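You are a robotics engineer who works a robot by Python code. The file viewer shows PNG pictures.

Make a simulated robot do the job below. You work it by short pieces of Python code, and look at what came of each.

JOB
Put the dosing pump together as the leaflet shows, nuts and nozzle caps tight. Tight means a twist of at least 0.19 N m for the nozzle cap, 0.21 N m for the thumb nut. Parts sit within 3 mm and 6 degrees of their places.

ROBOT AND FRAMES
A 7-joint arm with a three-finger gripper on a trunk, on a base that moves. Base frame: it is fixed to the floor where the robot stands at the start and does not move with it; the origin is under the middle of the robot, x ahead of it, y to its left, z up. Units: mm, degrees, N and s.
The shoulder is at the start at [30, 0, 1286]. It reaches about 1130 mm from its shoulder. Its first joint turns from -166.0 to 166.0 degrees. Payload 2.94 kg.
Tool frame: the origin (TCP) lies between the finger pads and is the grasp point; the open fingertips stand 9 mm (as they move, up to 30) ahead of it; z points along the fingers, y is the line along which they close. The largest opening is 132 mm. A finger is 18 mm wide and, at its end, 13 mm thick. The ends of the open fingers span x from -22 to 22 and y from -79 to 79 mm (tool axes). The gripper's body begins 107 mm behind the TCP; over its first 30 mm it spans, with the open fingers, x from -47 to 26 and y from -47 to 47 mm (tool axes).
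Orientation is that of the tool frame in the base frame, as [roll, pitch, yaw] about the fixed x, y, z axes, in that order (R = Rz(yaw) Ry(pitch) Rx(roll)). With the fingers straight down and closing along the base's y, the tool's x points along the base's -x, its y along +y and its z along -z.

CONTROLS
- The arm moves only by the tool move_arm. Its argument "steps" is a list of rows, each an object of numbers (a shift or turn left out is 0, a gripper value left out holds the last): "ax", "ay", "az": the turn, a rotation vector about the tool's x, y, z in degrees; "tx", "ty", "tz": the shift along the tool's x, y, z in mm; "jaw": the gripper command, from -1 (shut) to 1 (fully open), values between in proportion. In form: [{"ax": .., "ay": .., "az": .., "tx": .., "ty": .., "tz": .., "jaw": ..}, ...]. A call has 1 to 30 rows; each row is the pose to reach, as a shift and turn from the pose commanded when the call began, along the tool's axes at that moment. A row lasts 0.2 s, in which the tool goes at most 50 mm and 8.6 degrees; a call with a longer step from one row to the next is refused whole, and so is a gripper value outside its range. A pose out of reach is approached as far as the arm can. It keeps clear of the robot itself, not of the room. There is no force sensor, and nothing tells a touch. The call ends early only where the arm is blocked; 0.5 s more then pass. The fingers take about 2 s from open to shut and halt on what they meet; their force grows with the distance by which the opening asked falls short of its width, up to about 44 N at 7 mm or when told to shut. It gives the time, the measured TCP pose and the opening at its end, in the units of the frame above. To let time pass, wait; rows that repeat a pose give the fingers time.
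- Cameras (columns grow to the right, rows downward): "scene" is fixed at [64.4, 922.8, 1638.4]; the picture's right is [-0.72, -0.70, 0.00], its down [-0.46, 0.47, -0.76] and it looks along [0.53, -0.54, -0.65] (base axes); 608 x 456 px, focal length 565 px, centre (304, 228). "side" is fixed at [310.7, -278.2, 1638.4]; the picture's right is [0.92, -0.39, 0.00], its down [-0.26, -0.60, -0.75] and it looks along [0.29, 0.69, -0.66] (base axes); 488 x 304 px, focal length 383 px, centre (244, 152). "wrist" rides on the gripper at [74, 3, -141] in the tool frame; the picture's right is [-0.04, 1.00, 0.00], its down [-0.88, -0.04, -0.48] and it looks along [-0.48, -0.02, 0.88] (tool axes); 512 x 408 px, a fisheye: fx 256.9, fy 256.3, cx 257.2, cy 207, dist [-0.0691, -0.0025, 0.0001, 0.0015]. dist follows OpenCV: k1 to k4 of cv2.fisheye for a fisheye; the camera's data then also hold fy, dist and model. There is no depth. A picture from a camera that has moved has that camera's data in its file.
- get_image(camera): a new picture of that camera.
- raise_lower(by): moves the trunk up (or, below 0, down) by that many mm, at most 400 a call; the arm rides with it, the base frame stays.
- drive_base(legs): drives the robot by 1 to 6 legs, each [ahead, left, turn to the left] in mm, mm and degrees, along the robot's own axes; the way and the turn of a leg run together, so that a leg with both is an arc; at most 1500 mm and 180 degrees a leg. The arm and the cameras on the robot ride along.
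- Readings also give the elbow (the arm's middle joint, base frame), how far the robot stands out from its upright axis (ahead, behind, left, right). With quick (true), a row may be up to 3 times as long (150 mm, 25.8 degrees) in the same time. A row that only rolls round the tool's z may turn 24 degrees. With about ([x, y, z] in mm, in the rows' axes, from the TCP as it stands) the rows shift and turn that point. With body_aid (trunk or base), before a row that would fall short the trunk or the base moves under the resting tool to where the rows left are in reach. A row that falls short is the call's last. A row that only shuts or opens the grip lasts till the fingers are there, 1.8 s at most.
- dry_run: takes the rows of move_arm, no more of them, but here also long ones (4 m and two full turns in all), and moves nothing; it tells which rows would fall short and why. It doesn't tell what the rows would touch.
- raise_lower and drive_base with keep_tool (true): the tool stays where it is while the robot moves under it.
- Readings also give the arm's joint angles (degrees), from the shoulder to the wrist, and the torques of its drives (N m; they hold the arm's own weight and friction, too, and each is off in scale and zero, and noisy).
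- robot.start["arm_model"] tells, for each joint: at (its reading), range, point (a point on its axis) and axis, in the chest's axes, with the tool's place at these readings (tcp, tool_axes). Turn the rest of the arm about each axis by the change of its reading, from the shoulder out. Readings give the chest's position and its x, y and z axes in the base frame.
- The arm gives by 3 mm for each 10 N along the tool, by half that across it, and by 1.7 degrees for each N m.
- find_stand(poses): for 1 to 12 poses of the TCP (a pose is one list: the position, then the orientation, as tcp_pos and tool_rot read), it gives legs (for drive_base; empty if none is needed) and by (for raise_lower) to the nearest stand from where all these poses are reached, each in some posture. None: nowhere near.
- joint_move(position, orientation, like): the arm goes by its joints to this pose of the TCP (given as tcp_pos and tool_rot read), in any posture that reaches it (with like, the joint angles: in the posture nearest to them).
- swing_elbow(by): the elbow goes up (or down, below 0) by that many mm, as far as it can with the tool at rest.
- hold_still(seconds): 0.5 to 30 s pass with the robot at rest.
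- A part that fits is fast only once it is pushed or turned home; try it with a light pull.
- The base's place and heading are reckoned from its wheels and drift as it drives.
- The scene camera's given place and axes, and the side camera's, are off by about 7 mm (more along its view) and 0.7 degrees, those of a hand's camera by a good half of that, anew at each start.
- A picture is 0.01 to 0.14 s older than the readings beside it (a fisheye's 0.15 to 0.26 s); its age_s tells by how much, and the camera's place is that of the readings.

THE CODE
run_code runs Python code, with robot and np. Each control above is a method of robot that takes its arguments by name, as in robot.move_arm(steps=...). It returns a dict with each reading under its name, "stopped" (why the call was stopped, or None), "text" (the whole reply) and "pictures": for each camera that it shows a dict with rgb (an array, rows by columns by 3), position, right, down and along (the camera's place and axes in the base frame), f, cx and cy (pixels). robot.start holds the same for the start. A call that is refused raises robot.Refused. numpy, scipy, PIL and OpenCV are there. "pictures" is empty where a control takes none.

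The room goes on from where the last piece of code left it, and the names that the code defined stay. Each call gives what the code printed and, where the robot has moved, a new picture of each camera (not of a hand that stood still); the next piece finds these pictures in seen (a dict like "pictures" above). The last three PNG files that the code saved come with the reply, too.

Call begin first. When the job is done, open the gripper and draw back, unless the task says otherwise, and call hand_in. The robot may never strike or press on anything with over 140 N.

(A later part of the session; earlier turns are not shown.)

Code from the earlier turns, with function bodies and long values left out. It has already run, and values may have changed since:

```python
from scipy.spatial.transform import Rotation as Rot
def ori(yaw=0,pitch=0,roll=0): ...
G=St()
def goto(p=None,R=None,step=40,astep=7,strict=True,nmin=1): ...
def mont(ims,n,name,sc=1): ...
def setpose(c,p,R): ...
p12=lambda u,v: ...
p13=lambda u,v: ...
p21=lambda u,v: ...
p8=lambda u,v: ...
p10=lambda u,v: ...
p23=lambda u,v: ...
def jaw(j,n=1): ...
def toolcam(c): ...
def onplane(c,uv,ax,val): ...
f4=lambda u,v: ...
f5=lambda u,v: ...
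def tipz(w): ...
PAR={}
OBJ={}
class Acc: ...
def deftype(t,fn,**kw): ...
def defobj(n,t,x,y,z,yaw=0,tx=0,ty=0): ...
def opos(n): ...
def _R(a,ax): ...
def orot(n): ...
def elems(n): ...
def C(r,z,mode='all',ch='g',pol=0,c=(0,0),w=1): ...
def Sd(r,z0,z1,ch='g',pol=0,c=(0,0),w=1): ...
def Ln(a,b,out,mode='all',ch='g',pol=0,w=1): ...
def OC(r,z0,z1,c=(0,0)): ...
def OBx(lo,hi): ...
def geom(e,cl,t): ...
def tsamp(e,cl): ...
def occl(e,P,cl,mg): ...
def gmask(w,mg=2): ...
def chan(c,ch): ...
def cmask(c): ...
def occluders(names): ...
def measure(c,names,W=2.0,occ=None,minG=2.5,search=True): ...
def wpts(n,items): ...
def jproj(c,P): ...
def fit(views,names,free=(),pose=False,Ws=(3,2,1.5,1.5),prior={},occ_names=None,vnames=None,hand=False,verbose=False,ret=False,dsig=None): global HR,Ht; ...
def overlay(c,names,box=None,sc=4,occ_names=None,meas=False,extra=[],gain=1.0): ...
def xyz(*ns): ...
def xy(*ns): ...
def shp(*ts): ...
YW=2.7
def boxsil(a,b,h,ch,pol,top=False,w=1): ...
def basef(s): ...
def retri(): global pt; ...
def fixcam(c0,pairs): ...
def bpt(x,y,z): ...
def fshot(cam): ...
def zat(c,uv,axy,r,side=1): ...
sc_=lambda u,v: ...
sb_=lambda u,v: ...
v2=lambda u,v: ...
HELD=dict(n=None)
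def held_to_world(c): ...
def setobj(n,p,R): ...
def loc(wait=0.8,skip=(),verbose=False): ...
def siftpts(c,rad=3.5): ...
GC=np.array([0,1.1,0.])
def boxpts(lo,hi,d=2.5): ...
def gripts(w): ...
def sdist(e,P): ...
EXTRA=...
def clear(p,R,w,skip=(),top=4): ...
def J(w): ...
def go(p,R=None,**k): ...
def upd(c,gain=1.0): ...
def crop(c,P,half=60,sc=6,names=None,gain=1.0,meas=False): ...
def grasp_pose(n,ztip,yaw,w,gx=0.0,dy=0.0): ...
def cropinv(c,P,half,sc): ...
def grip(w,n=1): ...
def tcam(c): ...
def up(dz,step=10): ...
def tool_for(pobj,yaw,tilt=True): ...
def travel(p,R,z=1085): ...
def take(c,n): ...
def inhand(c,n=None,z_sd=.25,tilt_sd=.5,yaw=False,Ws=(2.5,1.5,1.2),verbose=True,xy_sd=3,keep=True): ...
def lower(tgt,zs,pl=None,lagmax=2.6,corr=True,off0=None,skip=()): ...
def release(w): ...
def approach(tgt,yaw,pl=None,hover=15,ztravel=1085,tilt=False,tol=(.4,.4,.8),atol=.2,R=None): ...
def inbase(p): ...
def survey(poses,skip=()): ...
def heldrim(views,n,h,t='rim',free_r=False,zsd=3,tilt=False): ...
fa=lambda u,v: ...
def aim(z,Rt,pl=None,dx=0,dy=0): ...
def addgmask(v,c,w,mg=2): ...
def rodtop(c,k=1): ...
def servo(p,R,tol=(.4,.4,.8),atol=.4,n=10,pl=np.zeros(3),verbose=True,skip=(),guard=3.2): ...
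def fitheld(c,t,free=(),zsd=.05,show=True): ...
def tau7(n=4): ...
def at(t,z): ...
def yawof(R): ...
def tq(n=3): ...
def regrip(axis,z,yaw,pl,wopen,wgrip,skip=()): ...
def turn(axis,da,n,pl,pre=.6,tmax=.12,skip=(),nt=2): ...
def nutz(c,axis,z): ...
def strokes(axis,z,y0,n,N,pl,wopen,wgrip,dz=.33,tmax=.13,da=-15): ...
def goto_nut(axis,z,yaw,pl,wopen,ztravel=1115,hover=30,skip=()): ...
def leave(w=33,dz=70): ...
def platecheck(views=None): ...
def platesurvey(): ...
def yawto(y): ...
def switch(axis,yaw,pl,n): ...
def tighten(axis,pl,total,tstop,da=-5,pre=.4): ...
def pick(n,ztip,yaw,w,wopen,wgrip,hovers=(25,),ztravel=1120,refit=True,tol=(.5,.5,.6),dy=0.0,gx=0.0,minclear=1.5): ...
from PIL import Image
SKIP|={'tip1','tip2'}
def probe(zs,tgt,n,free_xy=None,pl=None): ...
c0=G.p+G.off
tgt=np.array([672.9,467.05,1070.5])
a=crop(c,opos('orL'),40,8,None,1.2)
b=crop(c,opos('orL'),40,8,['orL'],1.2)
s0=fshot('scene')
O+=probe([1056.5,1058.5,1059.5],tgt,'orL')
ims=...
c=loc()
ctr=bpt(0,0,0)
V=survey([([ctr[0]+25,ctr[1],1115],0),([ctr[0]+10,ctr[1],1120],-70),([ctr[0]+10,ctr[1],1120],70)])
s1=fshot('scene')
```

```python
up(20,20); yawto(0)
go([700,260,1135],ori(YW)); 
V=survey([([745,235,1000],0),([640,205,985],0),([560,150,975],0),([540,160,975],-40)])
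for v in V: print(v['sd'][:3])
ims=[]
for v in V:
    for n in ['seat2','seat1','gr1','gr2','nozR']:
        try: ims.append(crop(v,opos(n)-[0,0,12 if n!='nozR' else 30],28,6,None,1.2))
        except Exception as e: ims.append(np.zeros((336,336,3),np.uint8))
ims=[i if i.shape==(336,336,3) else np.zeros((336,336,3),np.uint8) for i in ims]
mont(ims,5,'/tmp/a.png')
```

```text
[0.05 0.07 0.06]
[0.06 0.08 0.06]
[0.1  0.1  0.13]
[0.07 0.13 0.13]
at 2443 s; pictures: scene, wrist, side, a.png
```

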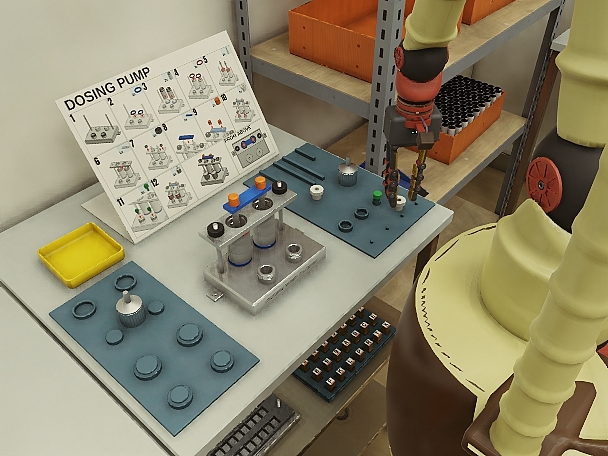

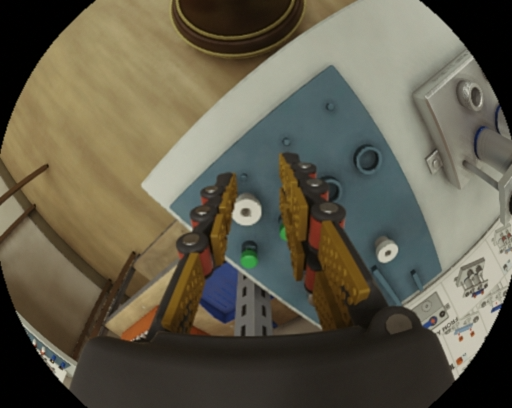

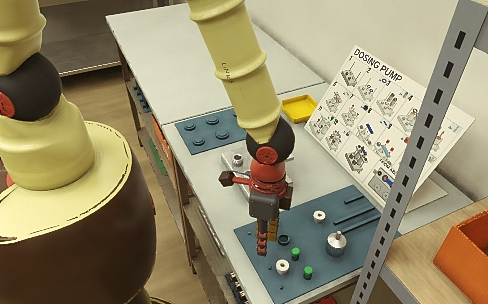

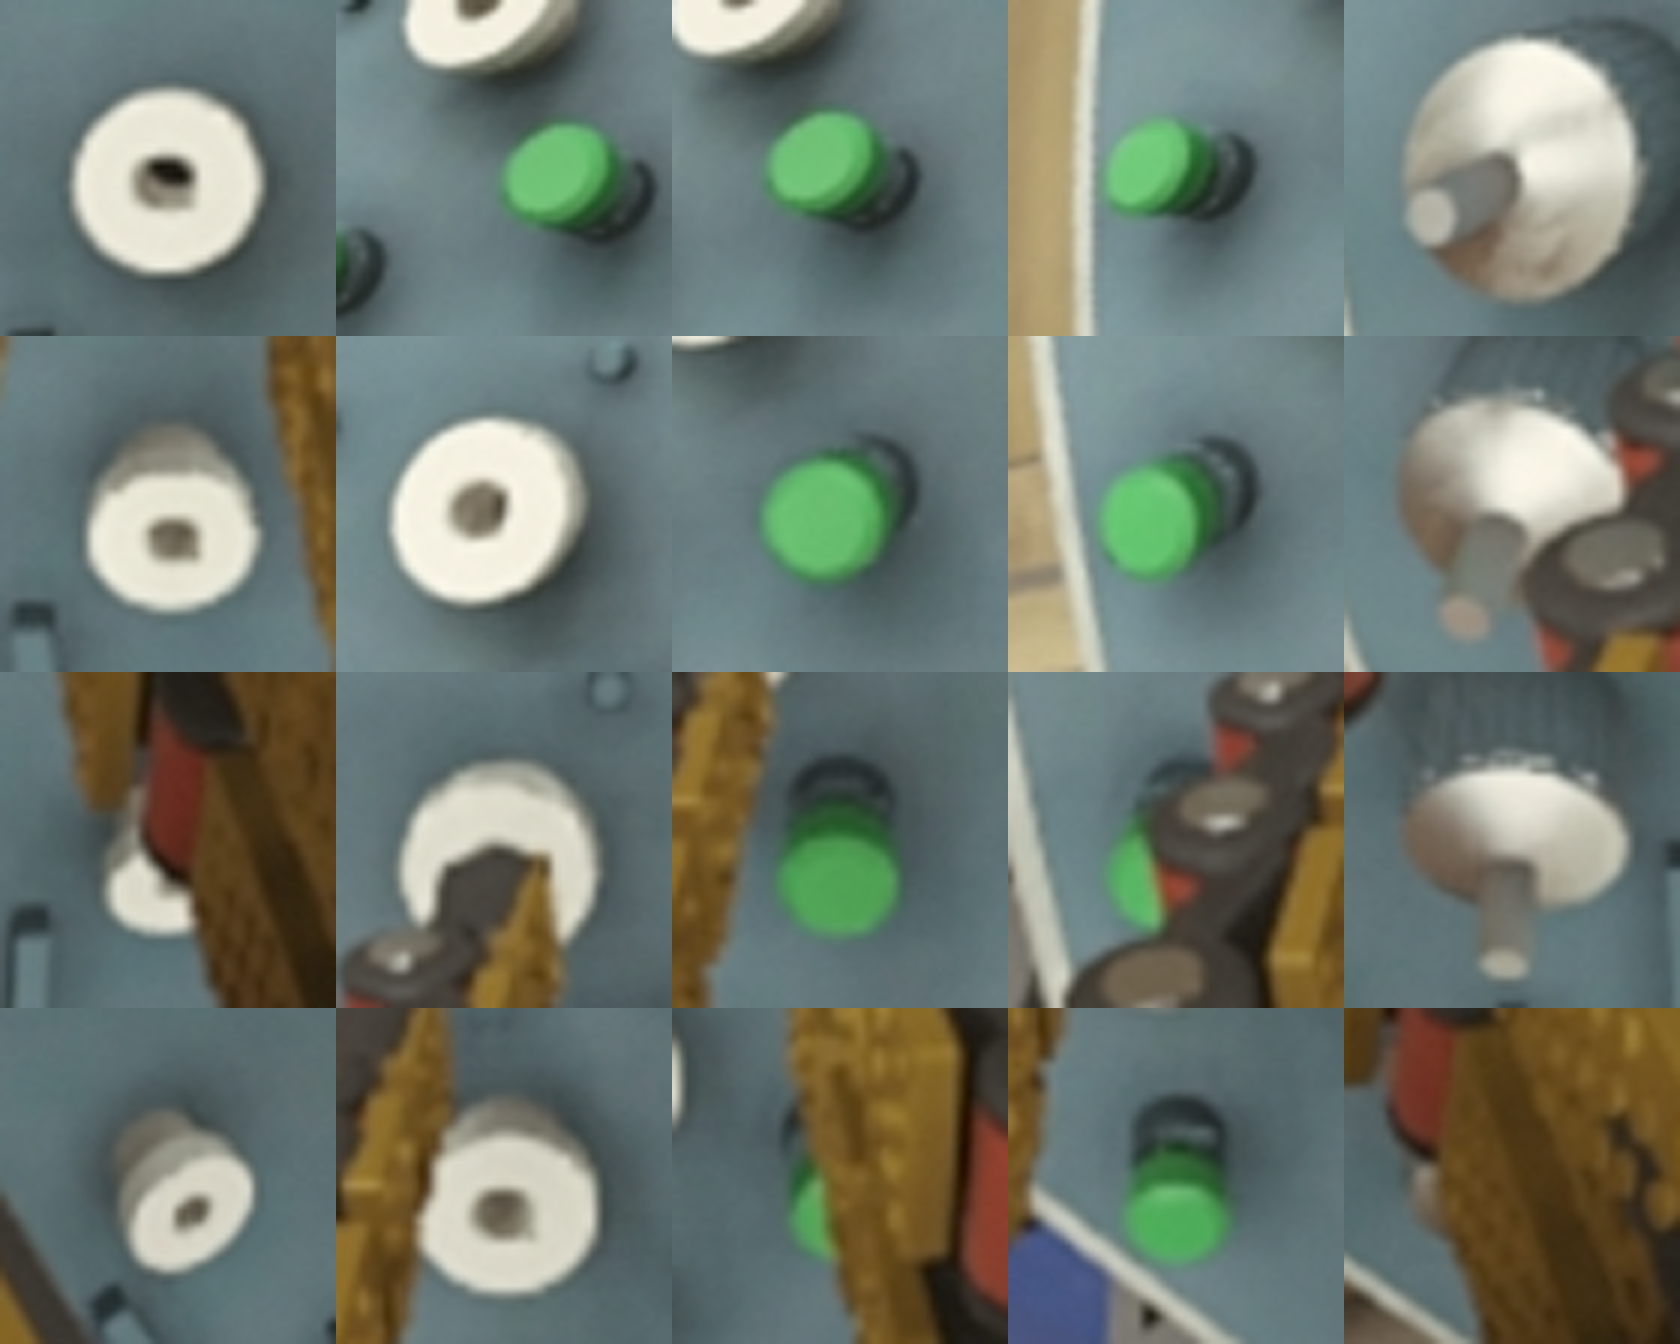

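```python
deftype('seatm',lambda s:[C(s.r,0,'far','g',1),C(s.ri,0,'all','g',-1),C(s.r,0,'near2','g',1,w=.3),C(s.r,-s.t,'near','g',1,w=.5),C(s.rs,-s.h,'near2','g',1),OC(s.r-.3,-s.t+.2,0)],r=14.23,ri=4.41,t=9,rs=10,h=22.7)
for n in ['seat1','seat2']:
    p=opos(n); defobj('_'+n,'seatm',*p)
fit(V,['_seat1','_seat2'],xyz('_seat1')+xyz('_seat2')+['seatm.t','seatm.rs','seatm.r'],occ_names=['_seat1','_seat2'],verbose=2)
ims=[crop(V[3],opos('_seat2')-[0,0,10],20,12,None,1.2),crop(V[3],opos('_seat2')-[0,0,10],20,12,['_seat2'],1.2),crop(V[1],opos('_seat2')-[0,0,10],20,12,None,1.2),crop(V[1],opos('_seat2')-[0,0,10],20,12,['_seat2'],1.2)]
deftype('greenm',lambda s:[C(s.r,0,'far','gr',1),Sd(s.r,-s.h+1,-1,'gr',1),C(s.r,-1,'near','Gr',1,w=.3),C(s.r,-s.h,'near2','gr',1),OC(s.r,-s.h,0)],r=8.76,h=11)
for n in ['gr1','gr2']:
    p=opos(n); defobj('_'+n,'greenm',*p)
fit(V,['_gr1','_gr2'],xyz('_gr1')+xyz('_gr2')+['greenm.h','greenm.r'],occ_names=['_gr1','_gr2'],verbose=2)
ims+=[crop(V[3],opos('_gr2')-[0,0,10],20,12,None,1.4),crop(V[3],opos('_gr2')-[0,0,10],20,12,['_gr2'],1.4),crop(V[2],opos('_gr1')-[0,0,10],20,12,None,1.4),crop(V[2],opos('_gr1')-[0,0,10],20,12,['_gr1'],1.4)]
mont(ims,4,'/tmp/a.png')
for n in ['_seat1','_seat2','_gr1','_gr2']: print(n,opos(n),opos(n[1:])); del OBJ[n]
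```

```text
Traceback (most recent call last):
  File "code113", line 1, in <module>
    deftype('seatm',lambda s:[C(s.r,0,'far','g',1),C(s.ri,0,'all','g',-1),C(s.r,0,'near2','g',1,w=.3),C(s.r,-s.t,'near','g',1,w=.5),C(s.rs,-s.h,'near2','g',1),OC(s.r-.3,-s.t+.2,0)],r=14.23,ri=4.41,t=9,rs=10,h=22.7)
    ~~~~~~~^^^^^^^^^^^^^^^^^^^^^^^^^^^^^^^^^^^^^^^^^^^^^^^^^^^^^^^^^^^^^^^^^^^^^^^^^^^^^^^^^^^^^^^^^^^^^^^^^^^^^^^^^^^^^^^^^^^^^^^^^^^^^^^^^^^^^^^^^^^^^^^^^^^^^^^^^^^^^^^^^^^^^^^^^^^^^^^^^^^^^^^^^^^^^^^^^^^^^^^^^^^
TypeError: deftype() got multiple values for argument 't'
at 2443 s; pictures: none, as the robot has not moved
```

```python
deftype('seatm',lambda s:[C(s.r,0,'far','g',1),C(s.ri,0,'all','g',-1),C(s.r,0,'near2','g',1,w=.3),C(s.r,-s.th,'near','g',1,w=.5),C(s.rs,-s.h,'near2','g',1),OC(s.r-.3,-s.th+.2,0)],r=14.23,ri=4.41,th=9,rs=10,h=22.7)
for n in ['seat1','seat2']:
    p=opos(n); defobj('_'+n,'seatm',*p)
fit(V,['_seat1','_seat2'],xyz('_seat1')+xyz('_seat2')+['seatm.th','seatm.rs','seatm.r'],occ_names=['_seat1','_seat2'],verbose=2)
ims=[crop(V[3],opos('_seat2')-[0,0,10],20,12,None,1.2),crop(V[3],opos('_seat2')-[0,0,10],20,12,['_seat2'],1.2),crop(V[1],opos('_seat2')-[0,0,10],20,12,None,1.2),crop(V[1],opos('_seat2')-[0,0,10],20,12,['_seat2'],1.2)]
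deftype('greenm',lambda s:[C(s.r,0,'far','gr',1),Sd(s.r,-s.h+1,-1,'gr',1),C(s.r,-1,'near','Gr',1,w=.3),C(s.r,-s.h,'near2','gr',1),OC(s.r,-s.h,0)],r=8.76,h=11)
for n in ['gr1','gr2']:
    p=opos(n); defobj('_'+n,'greenm',*p)
fit(V,['_gr1','_gr2'],xyz('_gr1')+xyz('_gr2')+['greenm.h','greenm.r'],occ_names=['_gr1','_gr2'],verbose=2)
ims+=[crop(V[3],opos('_gr2')-[0,0,10],20,12,None,1.4),crop(V[3],opos('_gr2')-[0,0,10],20,12,['_gr2'],1.4),crop(V[2],opos('_gr1')-[0,0,10],20,12,None,1.4),crop(V[2],opos('_gr1')-[0,0,10],20,12,['_gr1'],1.4)]
mont(ims,4,'/tmp/a.png')
for n in ['_seat1','_seat2','_gr1','_gr2']: print(n,opos(n),opos(n[1:])); del OBJ[n]
```

```text
_seat1  x=567.05(0.08) y=122.82(0.10) z=908.50(0.26) n 261 mad 0.18 [0:65 +0.00 0.06] [1:34 -0.12 0.17] [2:58 -0.01 0.29] [3:69 +0.08 0.26] [4:35 +0.05 0.20]
_seat2  x=715.86(0.13) y=213.90(0.07) z=908.59(0.24) n 255 mad 0.17 [0:79 -0.06 0.10] [1:51 -0.01 0.27] [2:37 +0.01 0.20] [3:61 +0.16 0.22] [4:27 +0.04 0.15]
seatm.th=8.04(0.43) seatm.rs=9.56(0.11) seatm.r=14.13(0.06)
_gr1    x=609.42(0.11) y=141.18(0.10) z=913.61(0.28) n 142 mad 0.18 [0:53 +0.00 0.10] [1:13 -0.13 0.13] [2:46 -0.19 0.24] [3:30 +0.27 0.55]
_gr2    x=611.92(0.12) y=88.08(0.19) z=912.86(0.33) n 148 mad 0.12 [0:52 +0.00 0.08] [1:12 +0.09 0.09] [2:48 +0.09 0.16] [3:36 -0.02 0.21]
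greenm.h=8.92(0.41) greenm.r=8.74(0.07)
_seat1 [567.05 122.82 908.5 ] [567.06 123.   908.87]
_seat2 [715.86 213.9  908.59] [715.91 213.87 908.58]
_gr1 [609.42 141.18 913.61] [609.36 141.22 913.39]
_gr2 [611.92  88.08 912.86] [611.84  88.23 913.2 ]
at 2443 s; pictures: a.png
```

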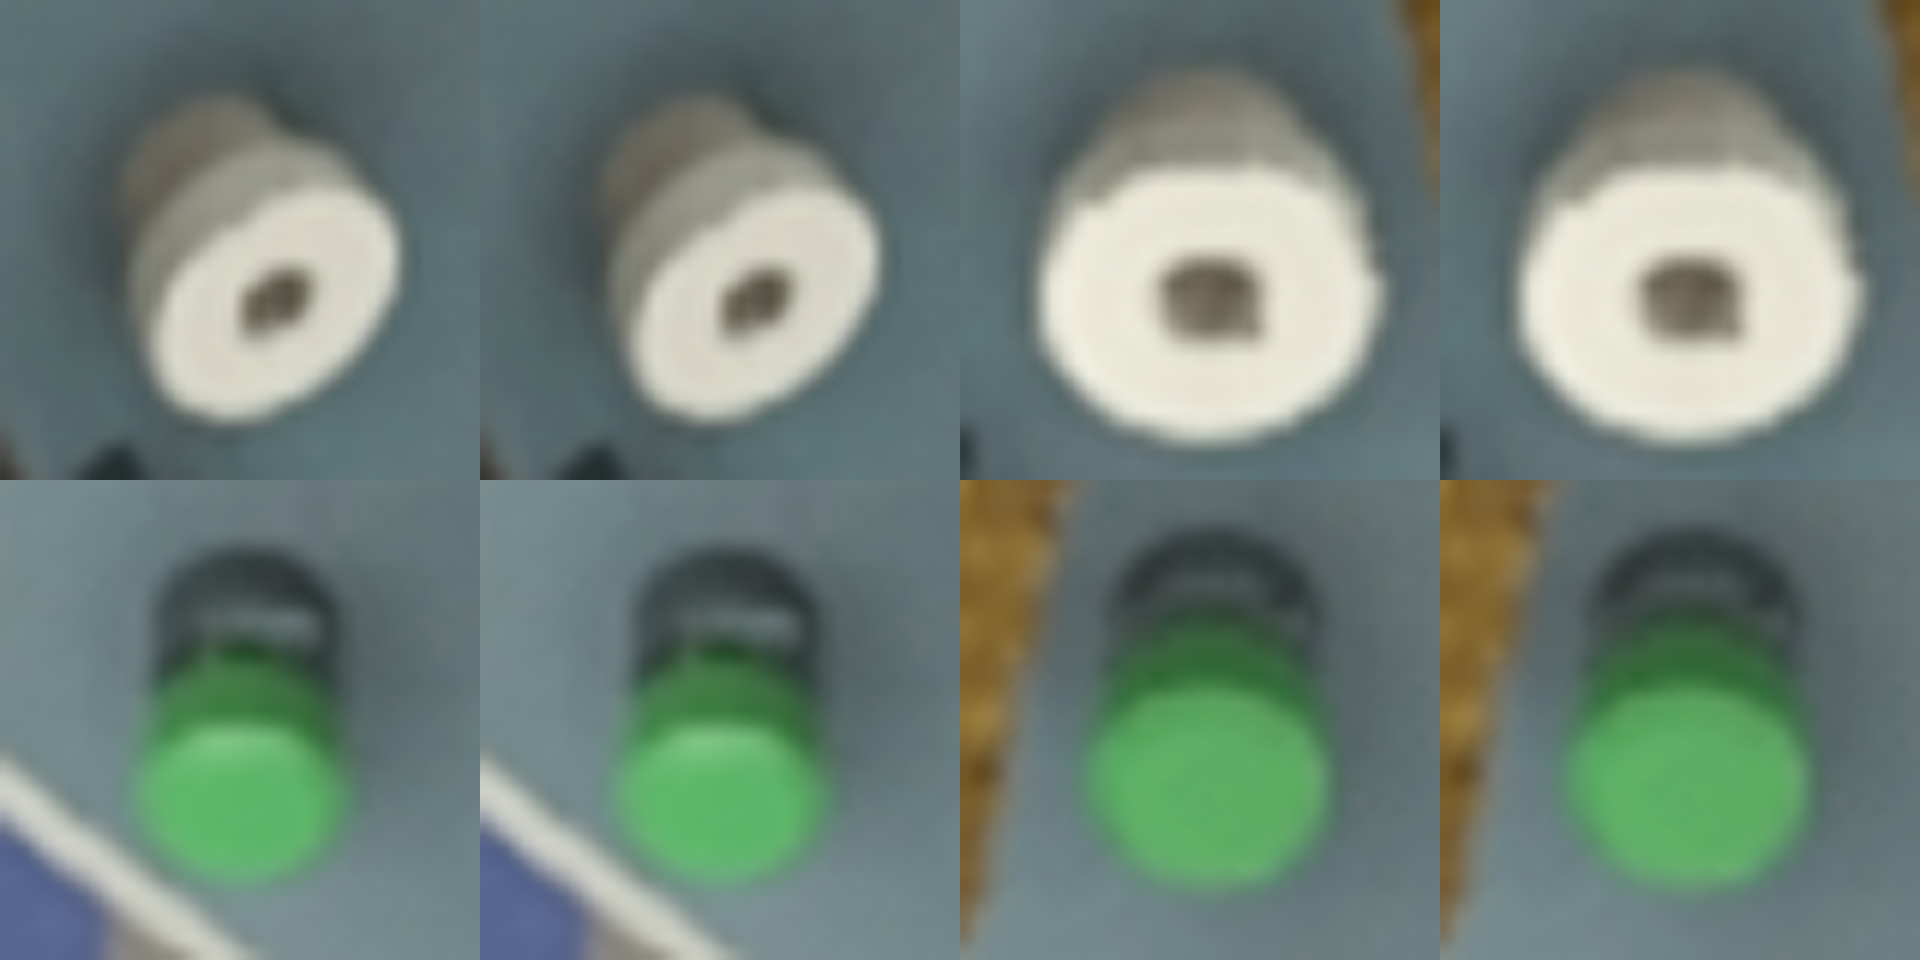

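```python
EXTRA['fixG']=(np.zeros(3),np.eye(3),[dict(k='oc',r=8.5,z0=884,z1=898,c=(609.4,141.2)),dict(k='oc',r=8.5,z0=884,z1=898,c=(611.9,88.1))])
OBJ.pop('tip1',None); OBJ.pop('tip2',None)
PAR['green.h']=9.0
for n in ['seat1','seat2']:
  for yaw in [0,-30,-60,-90,30]:
    p,R=grasp_pose(n,901.8,yaw,28.4); print(n,yaw,clear(p,R,40,skip=[n]))
PORT={'R':bpt(-71.9,-35.85,0),'L':bpt(-71.9,35.85,0)}
for k in PORT:
    PORT[k][2]=931.1; R=ori(YW); p=PORT[k]+[0,0,8+21]-R@GC; print(k,PORT[k],clear(p,R,40))
print({k:round(float(v),2) for k,v in PAR.items() if k.startswith('base')})
up(40,20)
c=pick('seat2',901.8,0,28.4,40,23,hovers=(18,),ztravel=1030)
inhand(c,keep=False); SKIP.add('seat2')
up(20,5); c=loc(); inhand(c,tilt_sd=1)
a=crop(c,opos('seat2'),40,8,None,1.2); b=crop(c,opos('seat2'),40,8,['seat2'],1.2)
Image.fromarray(np.hstack([a,b])).save('/tmp/a.png')
```

```text
seat1 0 [(7.0, 'fixR'), (12.7, 'gr1'), (13.3, 'fixG'), (16.0, 'mats')]
seat1 -30 [(-1.1, 'gr1'), (3.0, 'fixG'), (8.5, 'fixR'), (16.0, 'mats')]
seat1 -60 [(3.7, 'gr1'), (5.0, 'fixG'), (10.5, 'fixR'), (16.0, 'mats')]
seat1 -90 [(1.4, 'gr1'), (3.5, 'fixG'), (8.5, 'fixR'), (9.2, 'gr2')]
seat1 30 [(7.0, 'fixR'), (13.4, 'gr2'), (14.7, 'fixG'), (16.0, 'mats')]
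seat2 0 [(16.0, 'mats'), (18.7, 'rails'), (27.5, 'nozR'), (65.4, 'rails2')]
seat2 -30 [(16.0, 'mats'), (28.1, 'nozR'), (29.5, 'rails'), (51.9, 'rails2')]
seat2 -60 [(14.4, 'rails'), (16.0, 'mats'), (41.6, 'nozR'), (48.8, 'nut2')]
seat2 -90 [(4.4, 'rails'), (16.0, 'mats'), (48.9, 'nut2'), (52.3, 'base')]
seat2 30 [(5.2, 'rails'), (16.0, 'mats'), (34.6, 'nozR'), (62.3, 'fixR')]
R [603.08 396.54 931.1 ] [(5.0, 'base'), (18.5, 'orR'), (21.9, 'plate'), (25.3, 'pis2')]
L [599.8  468.16 931.1 ] [(5.0, 'base'), (18.6, 'orL'), (22.7, 'plate'), (23.5, 'orR')]
{'base.xn': 97.11, 'base.xf': 29.26, 'base.b': 94.49, 'base.rs': 12.94, 'base.hs': 12.0, 'base.d': 31.99, 'base.rp': 10.83, 'base.hp': 20.1, 'base.xp': 71.87, 'base.dp': 35.83, 'base.rr': 3.79, 'base.hr': 111.95, 'base.e': 77.92, 'base:x': 673.27, 'base:y': 435.64, 'base:z': 911.01, 'base:yaw': 2.63, 'base:tx': 0.0, 'base:ty': 0.0}
clear [(16.0, 'mats'), (18.7, 'rails'), (27.5, 'nozR'), (65.4, 'rails2')]
servo 2 ok e [-0.41  0.07 -0.42] a [-0.   -0.39  0.21] off [-5.31 -4.44  1.42] sd [0.06 0.06 0.07]
refit [-0.31 -0.07  0.  ]
servo 10 NOT OK e [-0.16 -0.51  0.24] a [0.14 0.01 0.17] off [-3.61 -5.13  2.49] sd [0.06 0.06 0.07]
expected [ 0.41  1.33 22.4 ] w 26.1
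inhand seat2 [ 0.45  0.65 22.41] d [ 0.04 -0.68  0.02] tilt [-0.08 -0.06] yaw -2.89 sd [0.16 0.14 0.25 0.49 0.48] n 43 mad 0.18 w 26.1
inhand seat2 [ 0.45  0.66 22.42] d [ 0.04 -0.67  0.02] tilt [0.06 0.05] yaw -2.89 sd [0.17 0.15 0.25 0.94 0.87] n 42 mad 0.22 w 26.1
at 2470 s; pictures: scene, wrist, side, a.png
```

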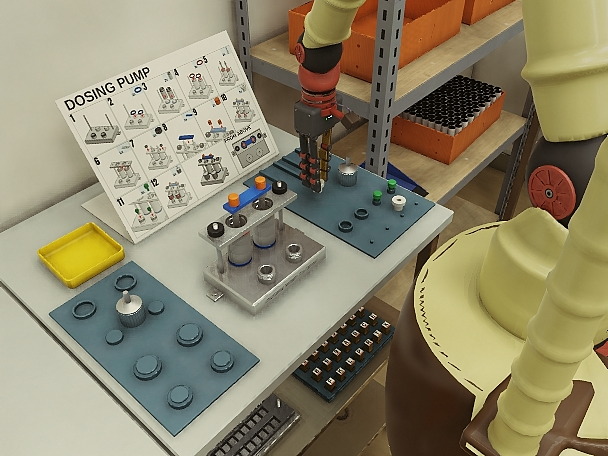

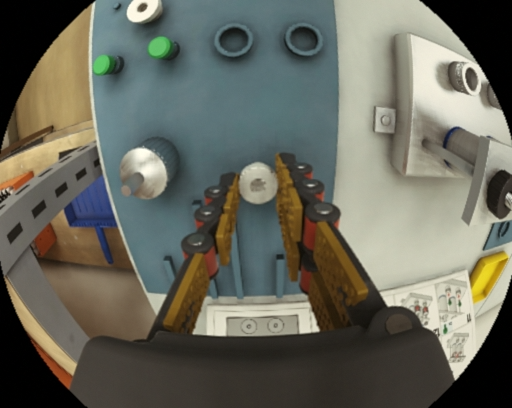

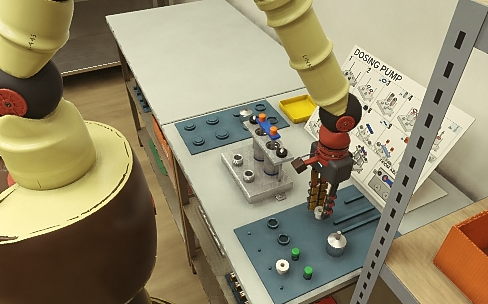

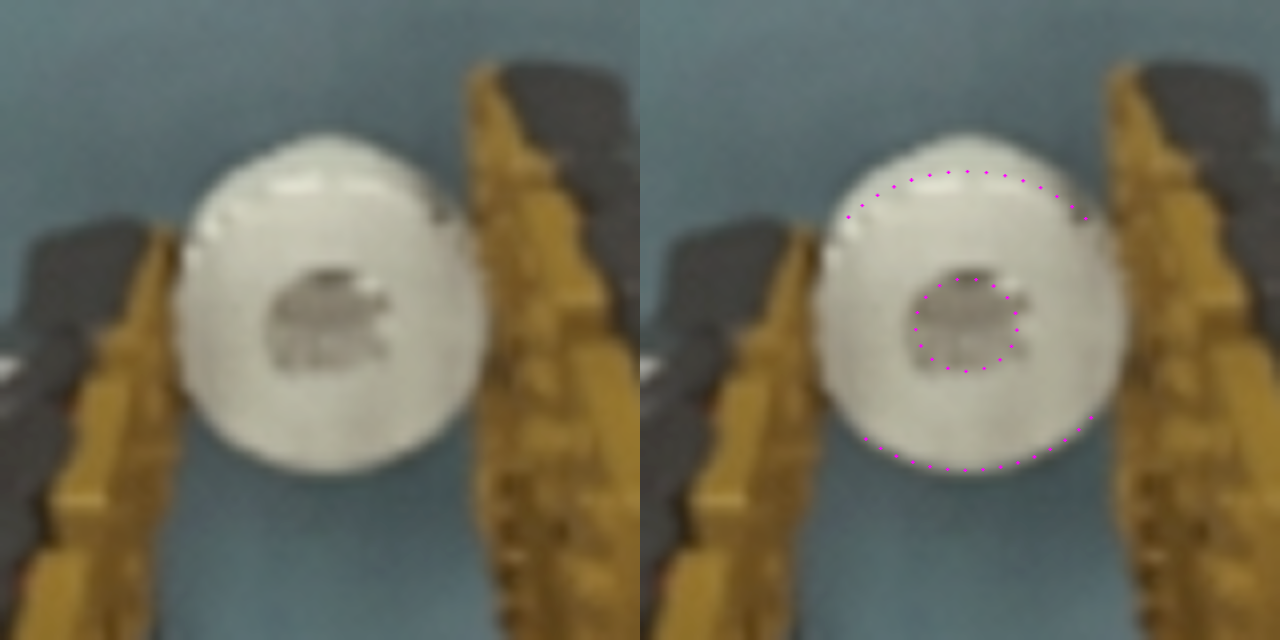

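```python
deftype('seath',lambda s:[C(s.r,0,'far','g',1),C(s.ri,0,'all','g',-1,w=.3),C(s.r,-s.th,'near','g',1),C(s.rs,-s.h,'near2','g',1),OC(s.r-.3,-s.th+.2,0)],r=14.15,ri=4.9,th=8,rs=9.56,h=22.7)
def seatcheck(c,n):
    OBJ[n]='seath'; inhand(c,keep=False,tilt_sd=3); im=crop(c,opos(n),30,10,[n],1.2); OBJ[n]='seat'; return im
im=seatcheck(c,'seat2')
HELD['p'][1]=0.9
c0=G.p+G.off; go([c0[0],c0[1],1010],step=25)
tgt=PORT['R']+[0,0,22.7+3]
R=ori(YW); p=tgt-R@HELD['p']; print(p,clear(p,R,26,skip=['seat2']))
go([p[0],c0[1],1010],R,step=30); go([p[0],p[1],1010],R,step=30); upd(loc())
go(p+[0,0,12],R,step=10); servo(tgt+[0,0,12],R,pl=HELD['p'],tol=(1,1,2),atol=.3)
go(p,R,step=6); c=servo(tgt,R,pl=HELD['p'],tol=(.35,.35,.8),atol=.3)
held_to_world(c)
mont([im,crop(c,opos('seat2'),30,10,['seat2','base'],1.1)],2,'/tmp/a.png')
```

```text
inhand seat2 [ 0.27  0.77 22.46] d [-0.19  0.11  0.05] tilt [0.27 0.69] yaw -2.89 sd [0.16 0.18 0.24 1.11 0.63] n 64 mad 0.22 w 26.1
[603.58 395.66 979.22] [(19.0, 'base'), (21.4, 'plate'), (26.1, 'red2'), (29.1, 'bar1')]
servo 2 ok e [ 0.49 -0.33 -0.13] a [-0.01 -0.29  0.17] off [-3.46 -5.02  1.34] sd [0.07 0.06 0.06]
servo 3 ok e [ 0.08  0.32 -0.03] a [-0.15 -0.1   0.17] off [-3.37 -3.97  2.  ] sd [0.07 0.06 0.06]
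at 2483 s; pictures: scene, wrist, side, a.png
```

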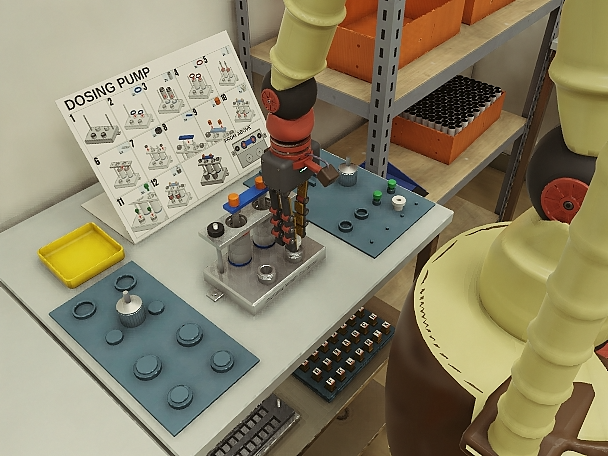

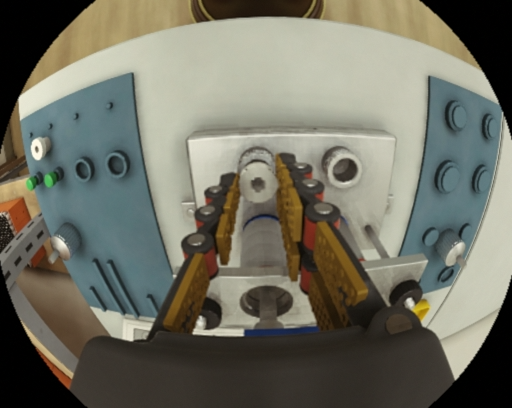

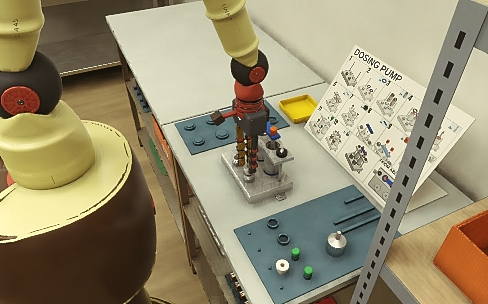

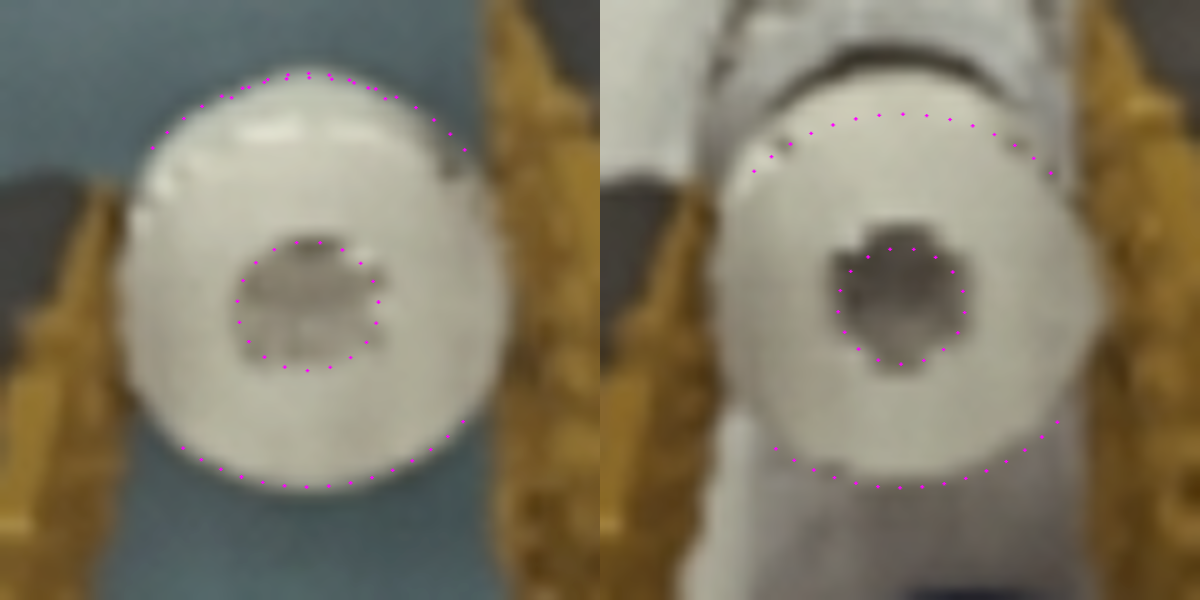

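```python
ok=lower(tgt,[954.5,952.5,950,947.5,945,942.5,940.5,939,937.5,936],lagmax=2.6)
c=G.c; held_to_world(c)
s1=fshot('scene'); d1=fshot('side')
mont([crop(c,opos('seat2'),30,10,['seat2'],1.1),crop(s1,opos('seat2'),30,10,None,1.1),crop(d1,opos('seat2'),30,10,None,1.1)],3,'/tmp/a.png')
```

```text
z 954.5 -> 955.09 lag 0.59 exy [-0.28 -0.26] offxy [-3.73 -4.33] ang [-0.12  0.12 -0.07] tau [-27.78, -19.03, -7.19] w 26.1
z 952.5 -> 952.20 lag -0.30 exy [-0.26 -0.16] offxy [-3.9  -4.42] ang [-0.1   0.13 -0.06] tau [-28.37, -18.89, -7.73] w 26.1
z 950.0 -> 949.86 lag -0.14 exy [-0.31  0.01] offxy [-4.18 -4.44] ang [ 0.1   0.02 -0.04] tau [-28.48, -20.17, -8.84] w 26.1
z 947.5 -> 947.26 lag -0.24 exy [-0.18  0.06] offxy [-4.26 -4.39] ang [ 0.11  0.03 -0.08] tau [-29.03, -20.23, -7.77] w 26.1
z 945.0 -> 944.70 lag -0.30 exy [-0.19  0.03] offxy [-4.4  -4.42] ang [ 0.11  0.04 -0.07] tau [-28.87, -19.71, -7.81] w 26.1
z 942.5 -> 942.15 lag -0.35 exy [-0.17  0.04] offxy [-4.51 -4.41] ang [ 0.11  0.04 -0.08] tau [-28.72, -19.76, -7.73] w 26.1
z 940.5 -> 941.08 lag 0.58 exy [0.67 0.34] offxy [-3.83 -4.14] ang [ 0.17 -0.06 -0.09] tau [-27.34, -18.11, -7.14] w 26.1
z 939.0 -> 940.91 lag 1.91 exy [ 0.72 -0.37] offxy [-3.37 -4.63] ang [ 0.23 -0.22 -0.16] tau [-25.23, -16.31, -6.04] w 26.1
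z 937.5 -> 940.29 lag 2.80 exy [ 0.55 -0.38] offxy [-3.12 -4.87] ang [ 0.15 -0.43 -0.12] tau [-24.39, -14.67, -4.21] w 26.1
contact
at 2495 s; pictures: scene, wrist, side, a.png
```

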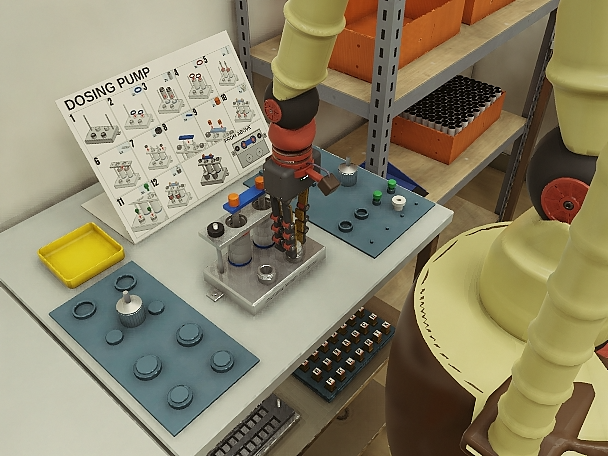

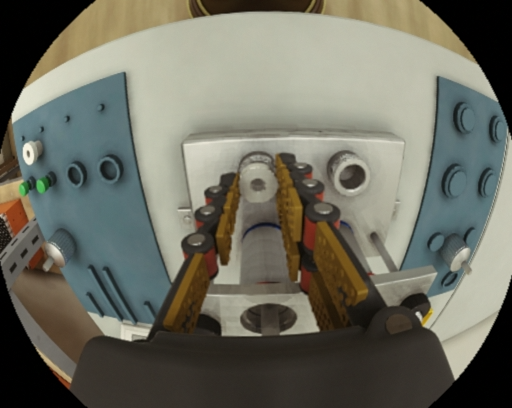

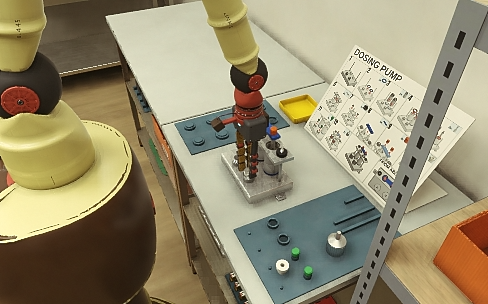

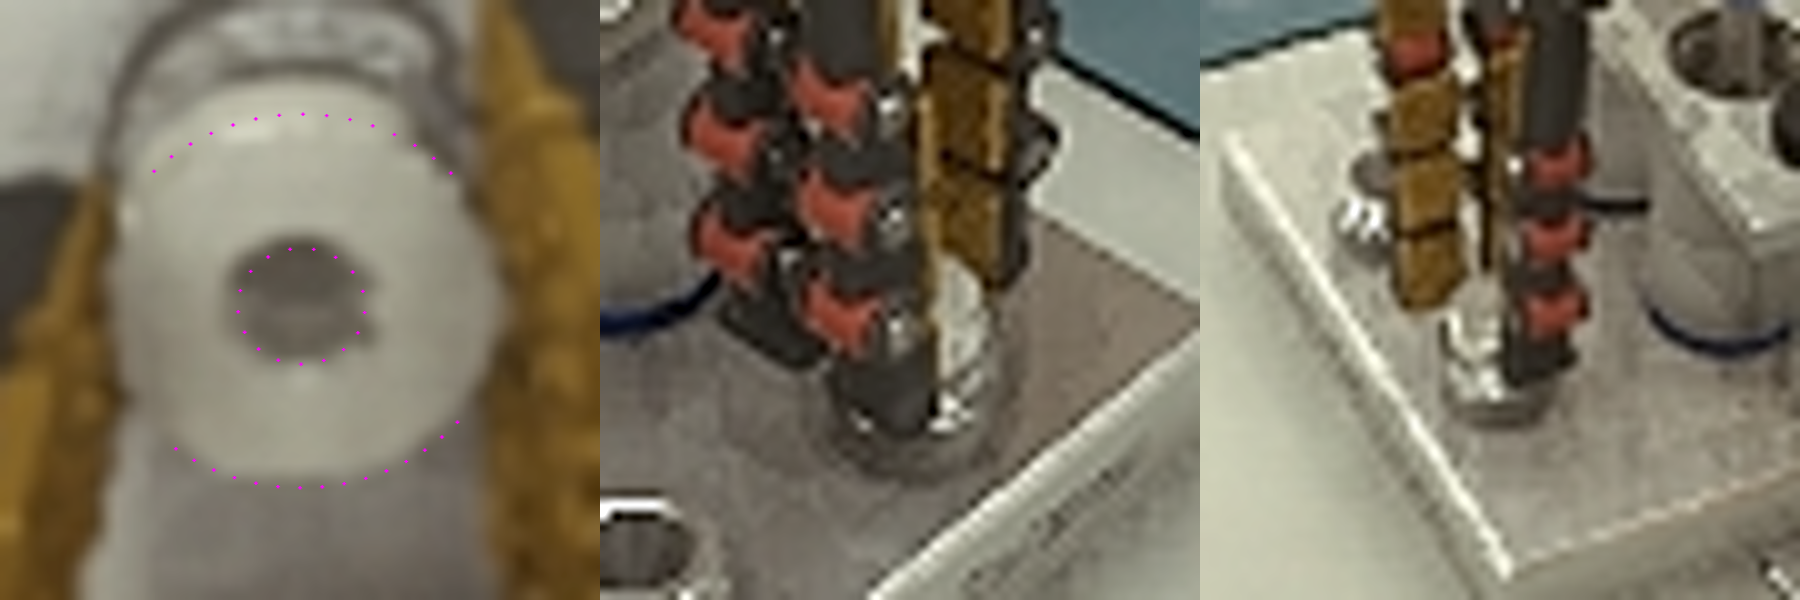

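```python
goto(G.p+[0.3,0.3,2.5],step=3); grip(20); c=loc()
O=probe([938,936,934.5],tgt,'seat2')
goto(G.p+[0.6,0,4],step=3); c=loc()
O=probe([941,943,944],tgt,'seat2')
O=probe([941.5,939.5],tgt,'seat2')
release(40); up(15,5); up(30,15); c=loc(); upd(c)
o=opos('seat2'); fit([c],['seat2'],xyz('seat2'),prior={'seat2:z':(o[2],1)},occ_names=['seat2'],verbose=2); print(inbase(opos('seat2')))
s1=fshot('scene'); d1=fshot('side')
mont([crop(c,opos('seat2'),30,10,['seat2'],1.0),crop(s1,opos('seat2'),30,10,None,1.1),crop(d1,opos('seat2'),30,10,None,1.1)],3,'/tmp/a.png')
```

```text
z 938.0 -> 940.28 lag 2.28 exy [-0.23 -0.29] offxy [-4.36 -5.34] tau [-27.03, -17.61, -7.36] w 26.1
z 936.0 -> 939.90 lag 3.90 exy [-0.12 -0.28] offxy [-4.38 -5.52] tau [-25.16, -16.66, -7.19] w 26.1
z 934.5 -> 938.99 lag 4.49 exy [ 0.13 -0.11] offxy [-4.18 -5.53] tau [-24.18, -15.69, -5.96] w 26.1
z 941.0 -> 940.47 lag -0.53 exy [ 0.14 -0.29] offxy [-4.3  -5.59] tau [-28.91, -18.15, -7.08] w 26.1
z 943.0 -> 942.58 lag -0.42 exy [-0.35  0.16] offxy [-4.8  -5.35] tau [-27.83, -17.98, -6.77] w 26.1
z 944.0 -> 943.03 lag -0.97 exy [-0.    0.46] offxy [-4.68 -4.93] tau [-28.54, -18.58, -7.03] w 26.1
z 941.5 -> 941.49 lag -0.01 exy [-0.37 -0.04] offxy [-5.05 -5.11] tau [-28.19, -18.32, -7.41] w 26.1
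z 939.5 -> 938.97 lag -0.53 exy [ 0.95 -0.26] offxy [-3.98 -5.33] tau [-28.54, -18.38, -6.81] w 26.1
seat2   x=603.97(0.37) y=396.29(0.11) z=938.77(0.88) n 63 mad 0.29 [0:31 +0.14 0.20] [1:17 -0.46 0.46] [2:15 +0.58 0.61]
[-71.02 -36.13  27.76]
at 2513 s; pictures: scene, wrist, side, a.png
```

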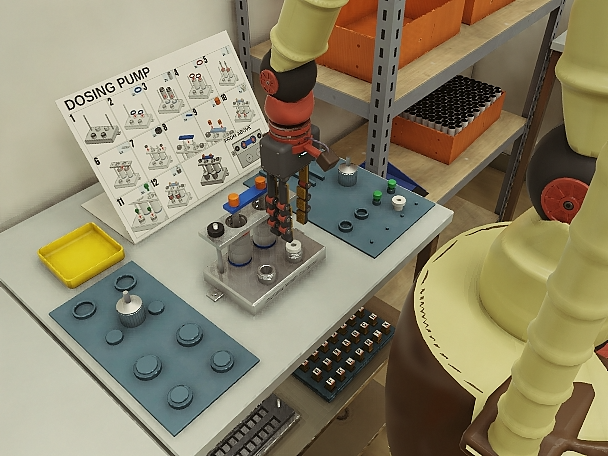

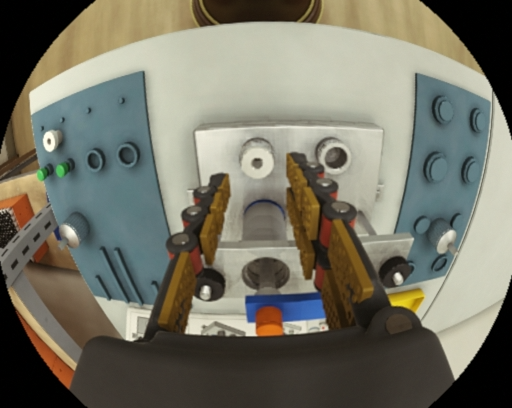

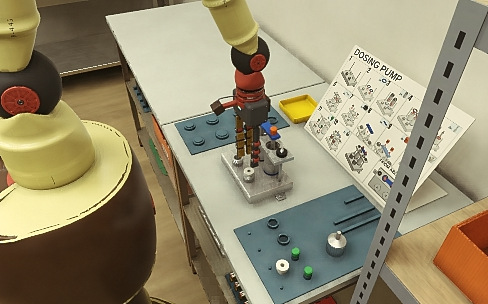

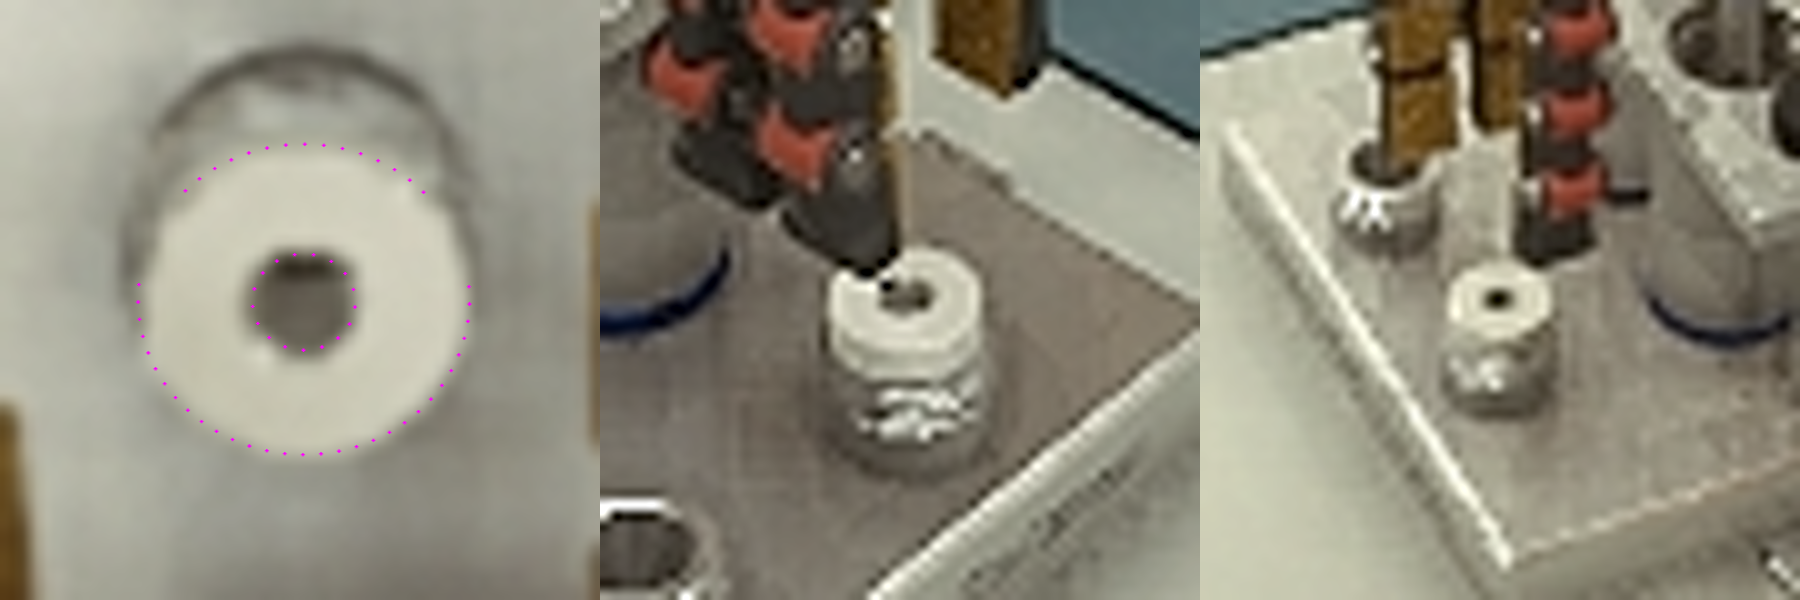

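```python
c0=G.p+G.off; go([c0[0]-15,c0[1],1015],step=20)
setobj('seat1',np.array([567.05,122.9,908.6]),np.eye(3))
c=pick('seat1',901.8,0,28.4,40,22,hovers=(18,),ztravel=1015)
inhand(c,keep=False); SKIP.add('seat1')
up(20,5); c=loc(); inhand(c,tilt_sd=1); im=seatcheck(c,'seat1')
HELD['p'][1]=(HELD['p'][1]+1.1)/2
c0=G.p+G.off; go([c0[0],c0[1],1020],step=25)
tgt=PORT['L']+[0,0,22.7+3]
R=ori(YW); p=tgt-R@HELD['p']; print(p,clear(p,R,26,skip=['seat1']))
go([p[0]-15,p[1],1020],R,step=30); upd(loc())
go(p+[0,0,12],R,step=10); servo(tgt+[0,0,12],R,pl=HELD['p'],tol=(1,1,2),atol=.3)
go(p,R,step=6); c=servo(tgt,R,pl=HELD['p'],tol=(.35,.35,.8),atol=.3)
held_to_world(c)
mont([im,crop(c,opos('seat1'),30,10,['seat1','base'],1.1)],2,'/tmp/a.png')
```

```text
clear [(7.0, 'fixR'), (12.7, 'gr1'), (13.3, 'fixG'), (16.0, 'mats')]
servo: offset changed by [-3.03  2.59  3.25] -> contact? stop; e [-0.01  0.95  0.18] tau [1.55, -31.76, -19.4, -7.71, 0.15, -0.02, -0.28]
Traceback (most recent call last):
  File "code119", line 3, in <module>
    c=pick('seat1',901.8,0,28.4,40,22,hovers=(18,),ztravel=1015)
  File "code87", line 9, in pick
    go(p+[0,0,h],R,step=6); c=servo(p+[0,0,h],R,tol=(.6,.6,1.2))
                              ~~~~~^^^^^^^^^^^^^^^^^^^^^^^^^^^^^
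  File "code62", line 9, in servo
    print('servo: offset changed by',d,'-> contact? stop; e',e,'tau',c['tau']); G.ok=False; raise Stop('contact')
                                                                                            ^^^^^^^^^^^^^^^^^^^^^
Stop: contact
at 2529 s; pictures: scene, wrist, side
```

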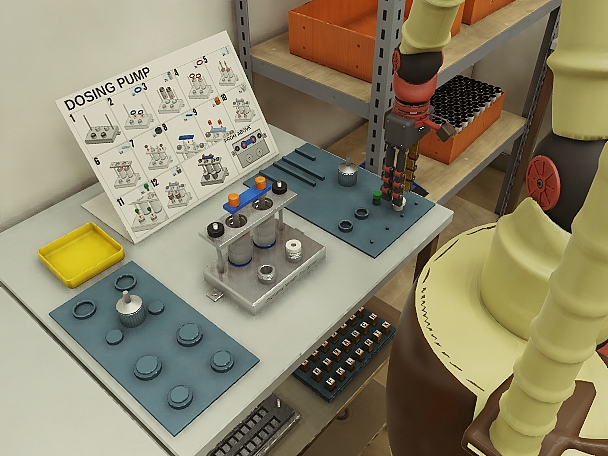

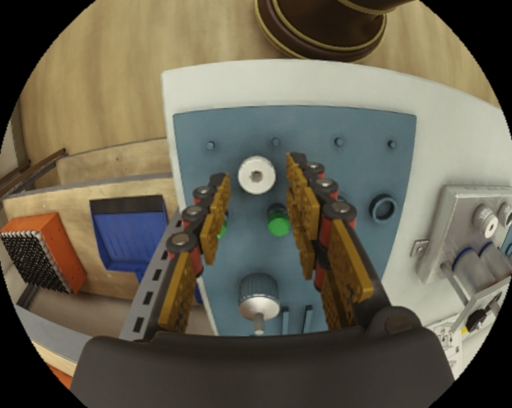

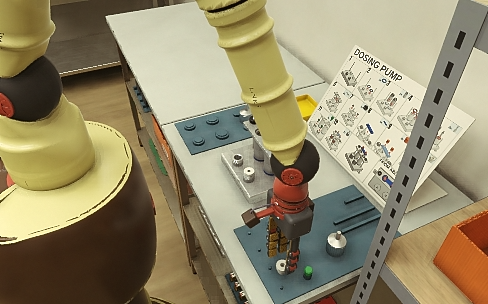

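```python
print('G.off',G.off,G.aoff)
for i in range(2):
    c=loc(verbose=True); print(c['P'],c['P']-G.p,'tp-P',c['tp']-c['P'],c['sd'],Rot.from_matrix(c['R']@G.R.T).as_rotvec(degrees=True))
im=overlay(c,[n for n in OBJ if n not in SKIP],(0,0,512,408),3)
Image.fromarray(im).save('/tmp/a.png')
```

```text
G.off [-5.14 -5.76  2.3 ] [ 0.09 -0.09 -0.07]
loc [567.11 122.78 948.73] cmd-off [-5.13 -4.78  2.5 ] read-off [ 0.31 -0.32 -0.47] ang [ 0.08 -0.09 -0.08] sd [0.08 0.08 0.13] pts 0
[567.11 122.78 948.73] [-5.13 -4.78  2.5 ] tp-P [-0.31  0.32  0.47] [0.08 0.08 0.13 0.05 0.05 0.02] [ 0.08 -0.09 -0.08]
loc [567.12 122.78 948.73] cmd-off [-5.12 -4.78  2.5 ] read-off [ 0.32 -0.32 -0.37] ang [ 0.08 -0.08 -0.07] sd [0.08 0.08 0.13] pts 0
[567.12 122.78 948.73] [-5.12 -4.78  2.5 ] tp-P [-0.32  0.32  0.37] [0.08 0.08 0.13 0.05 0.05 0.02] [ 0.08 -0.08 -0.07]
at 2530 s; pictures: scene, wrist, side, a.png
```

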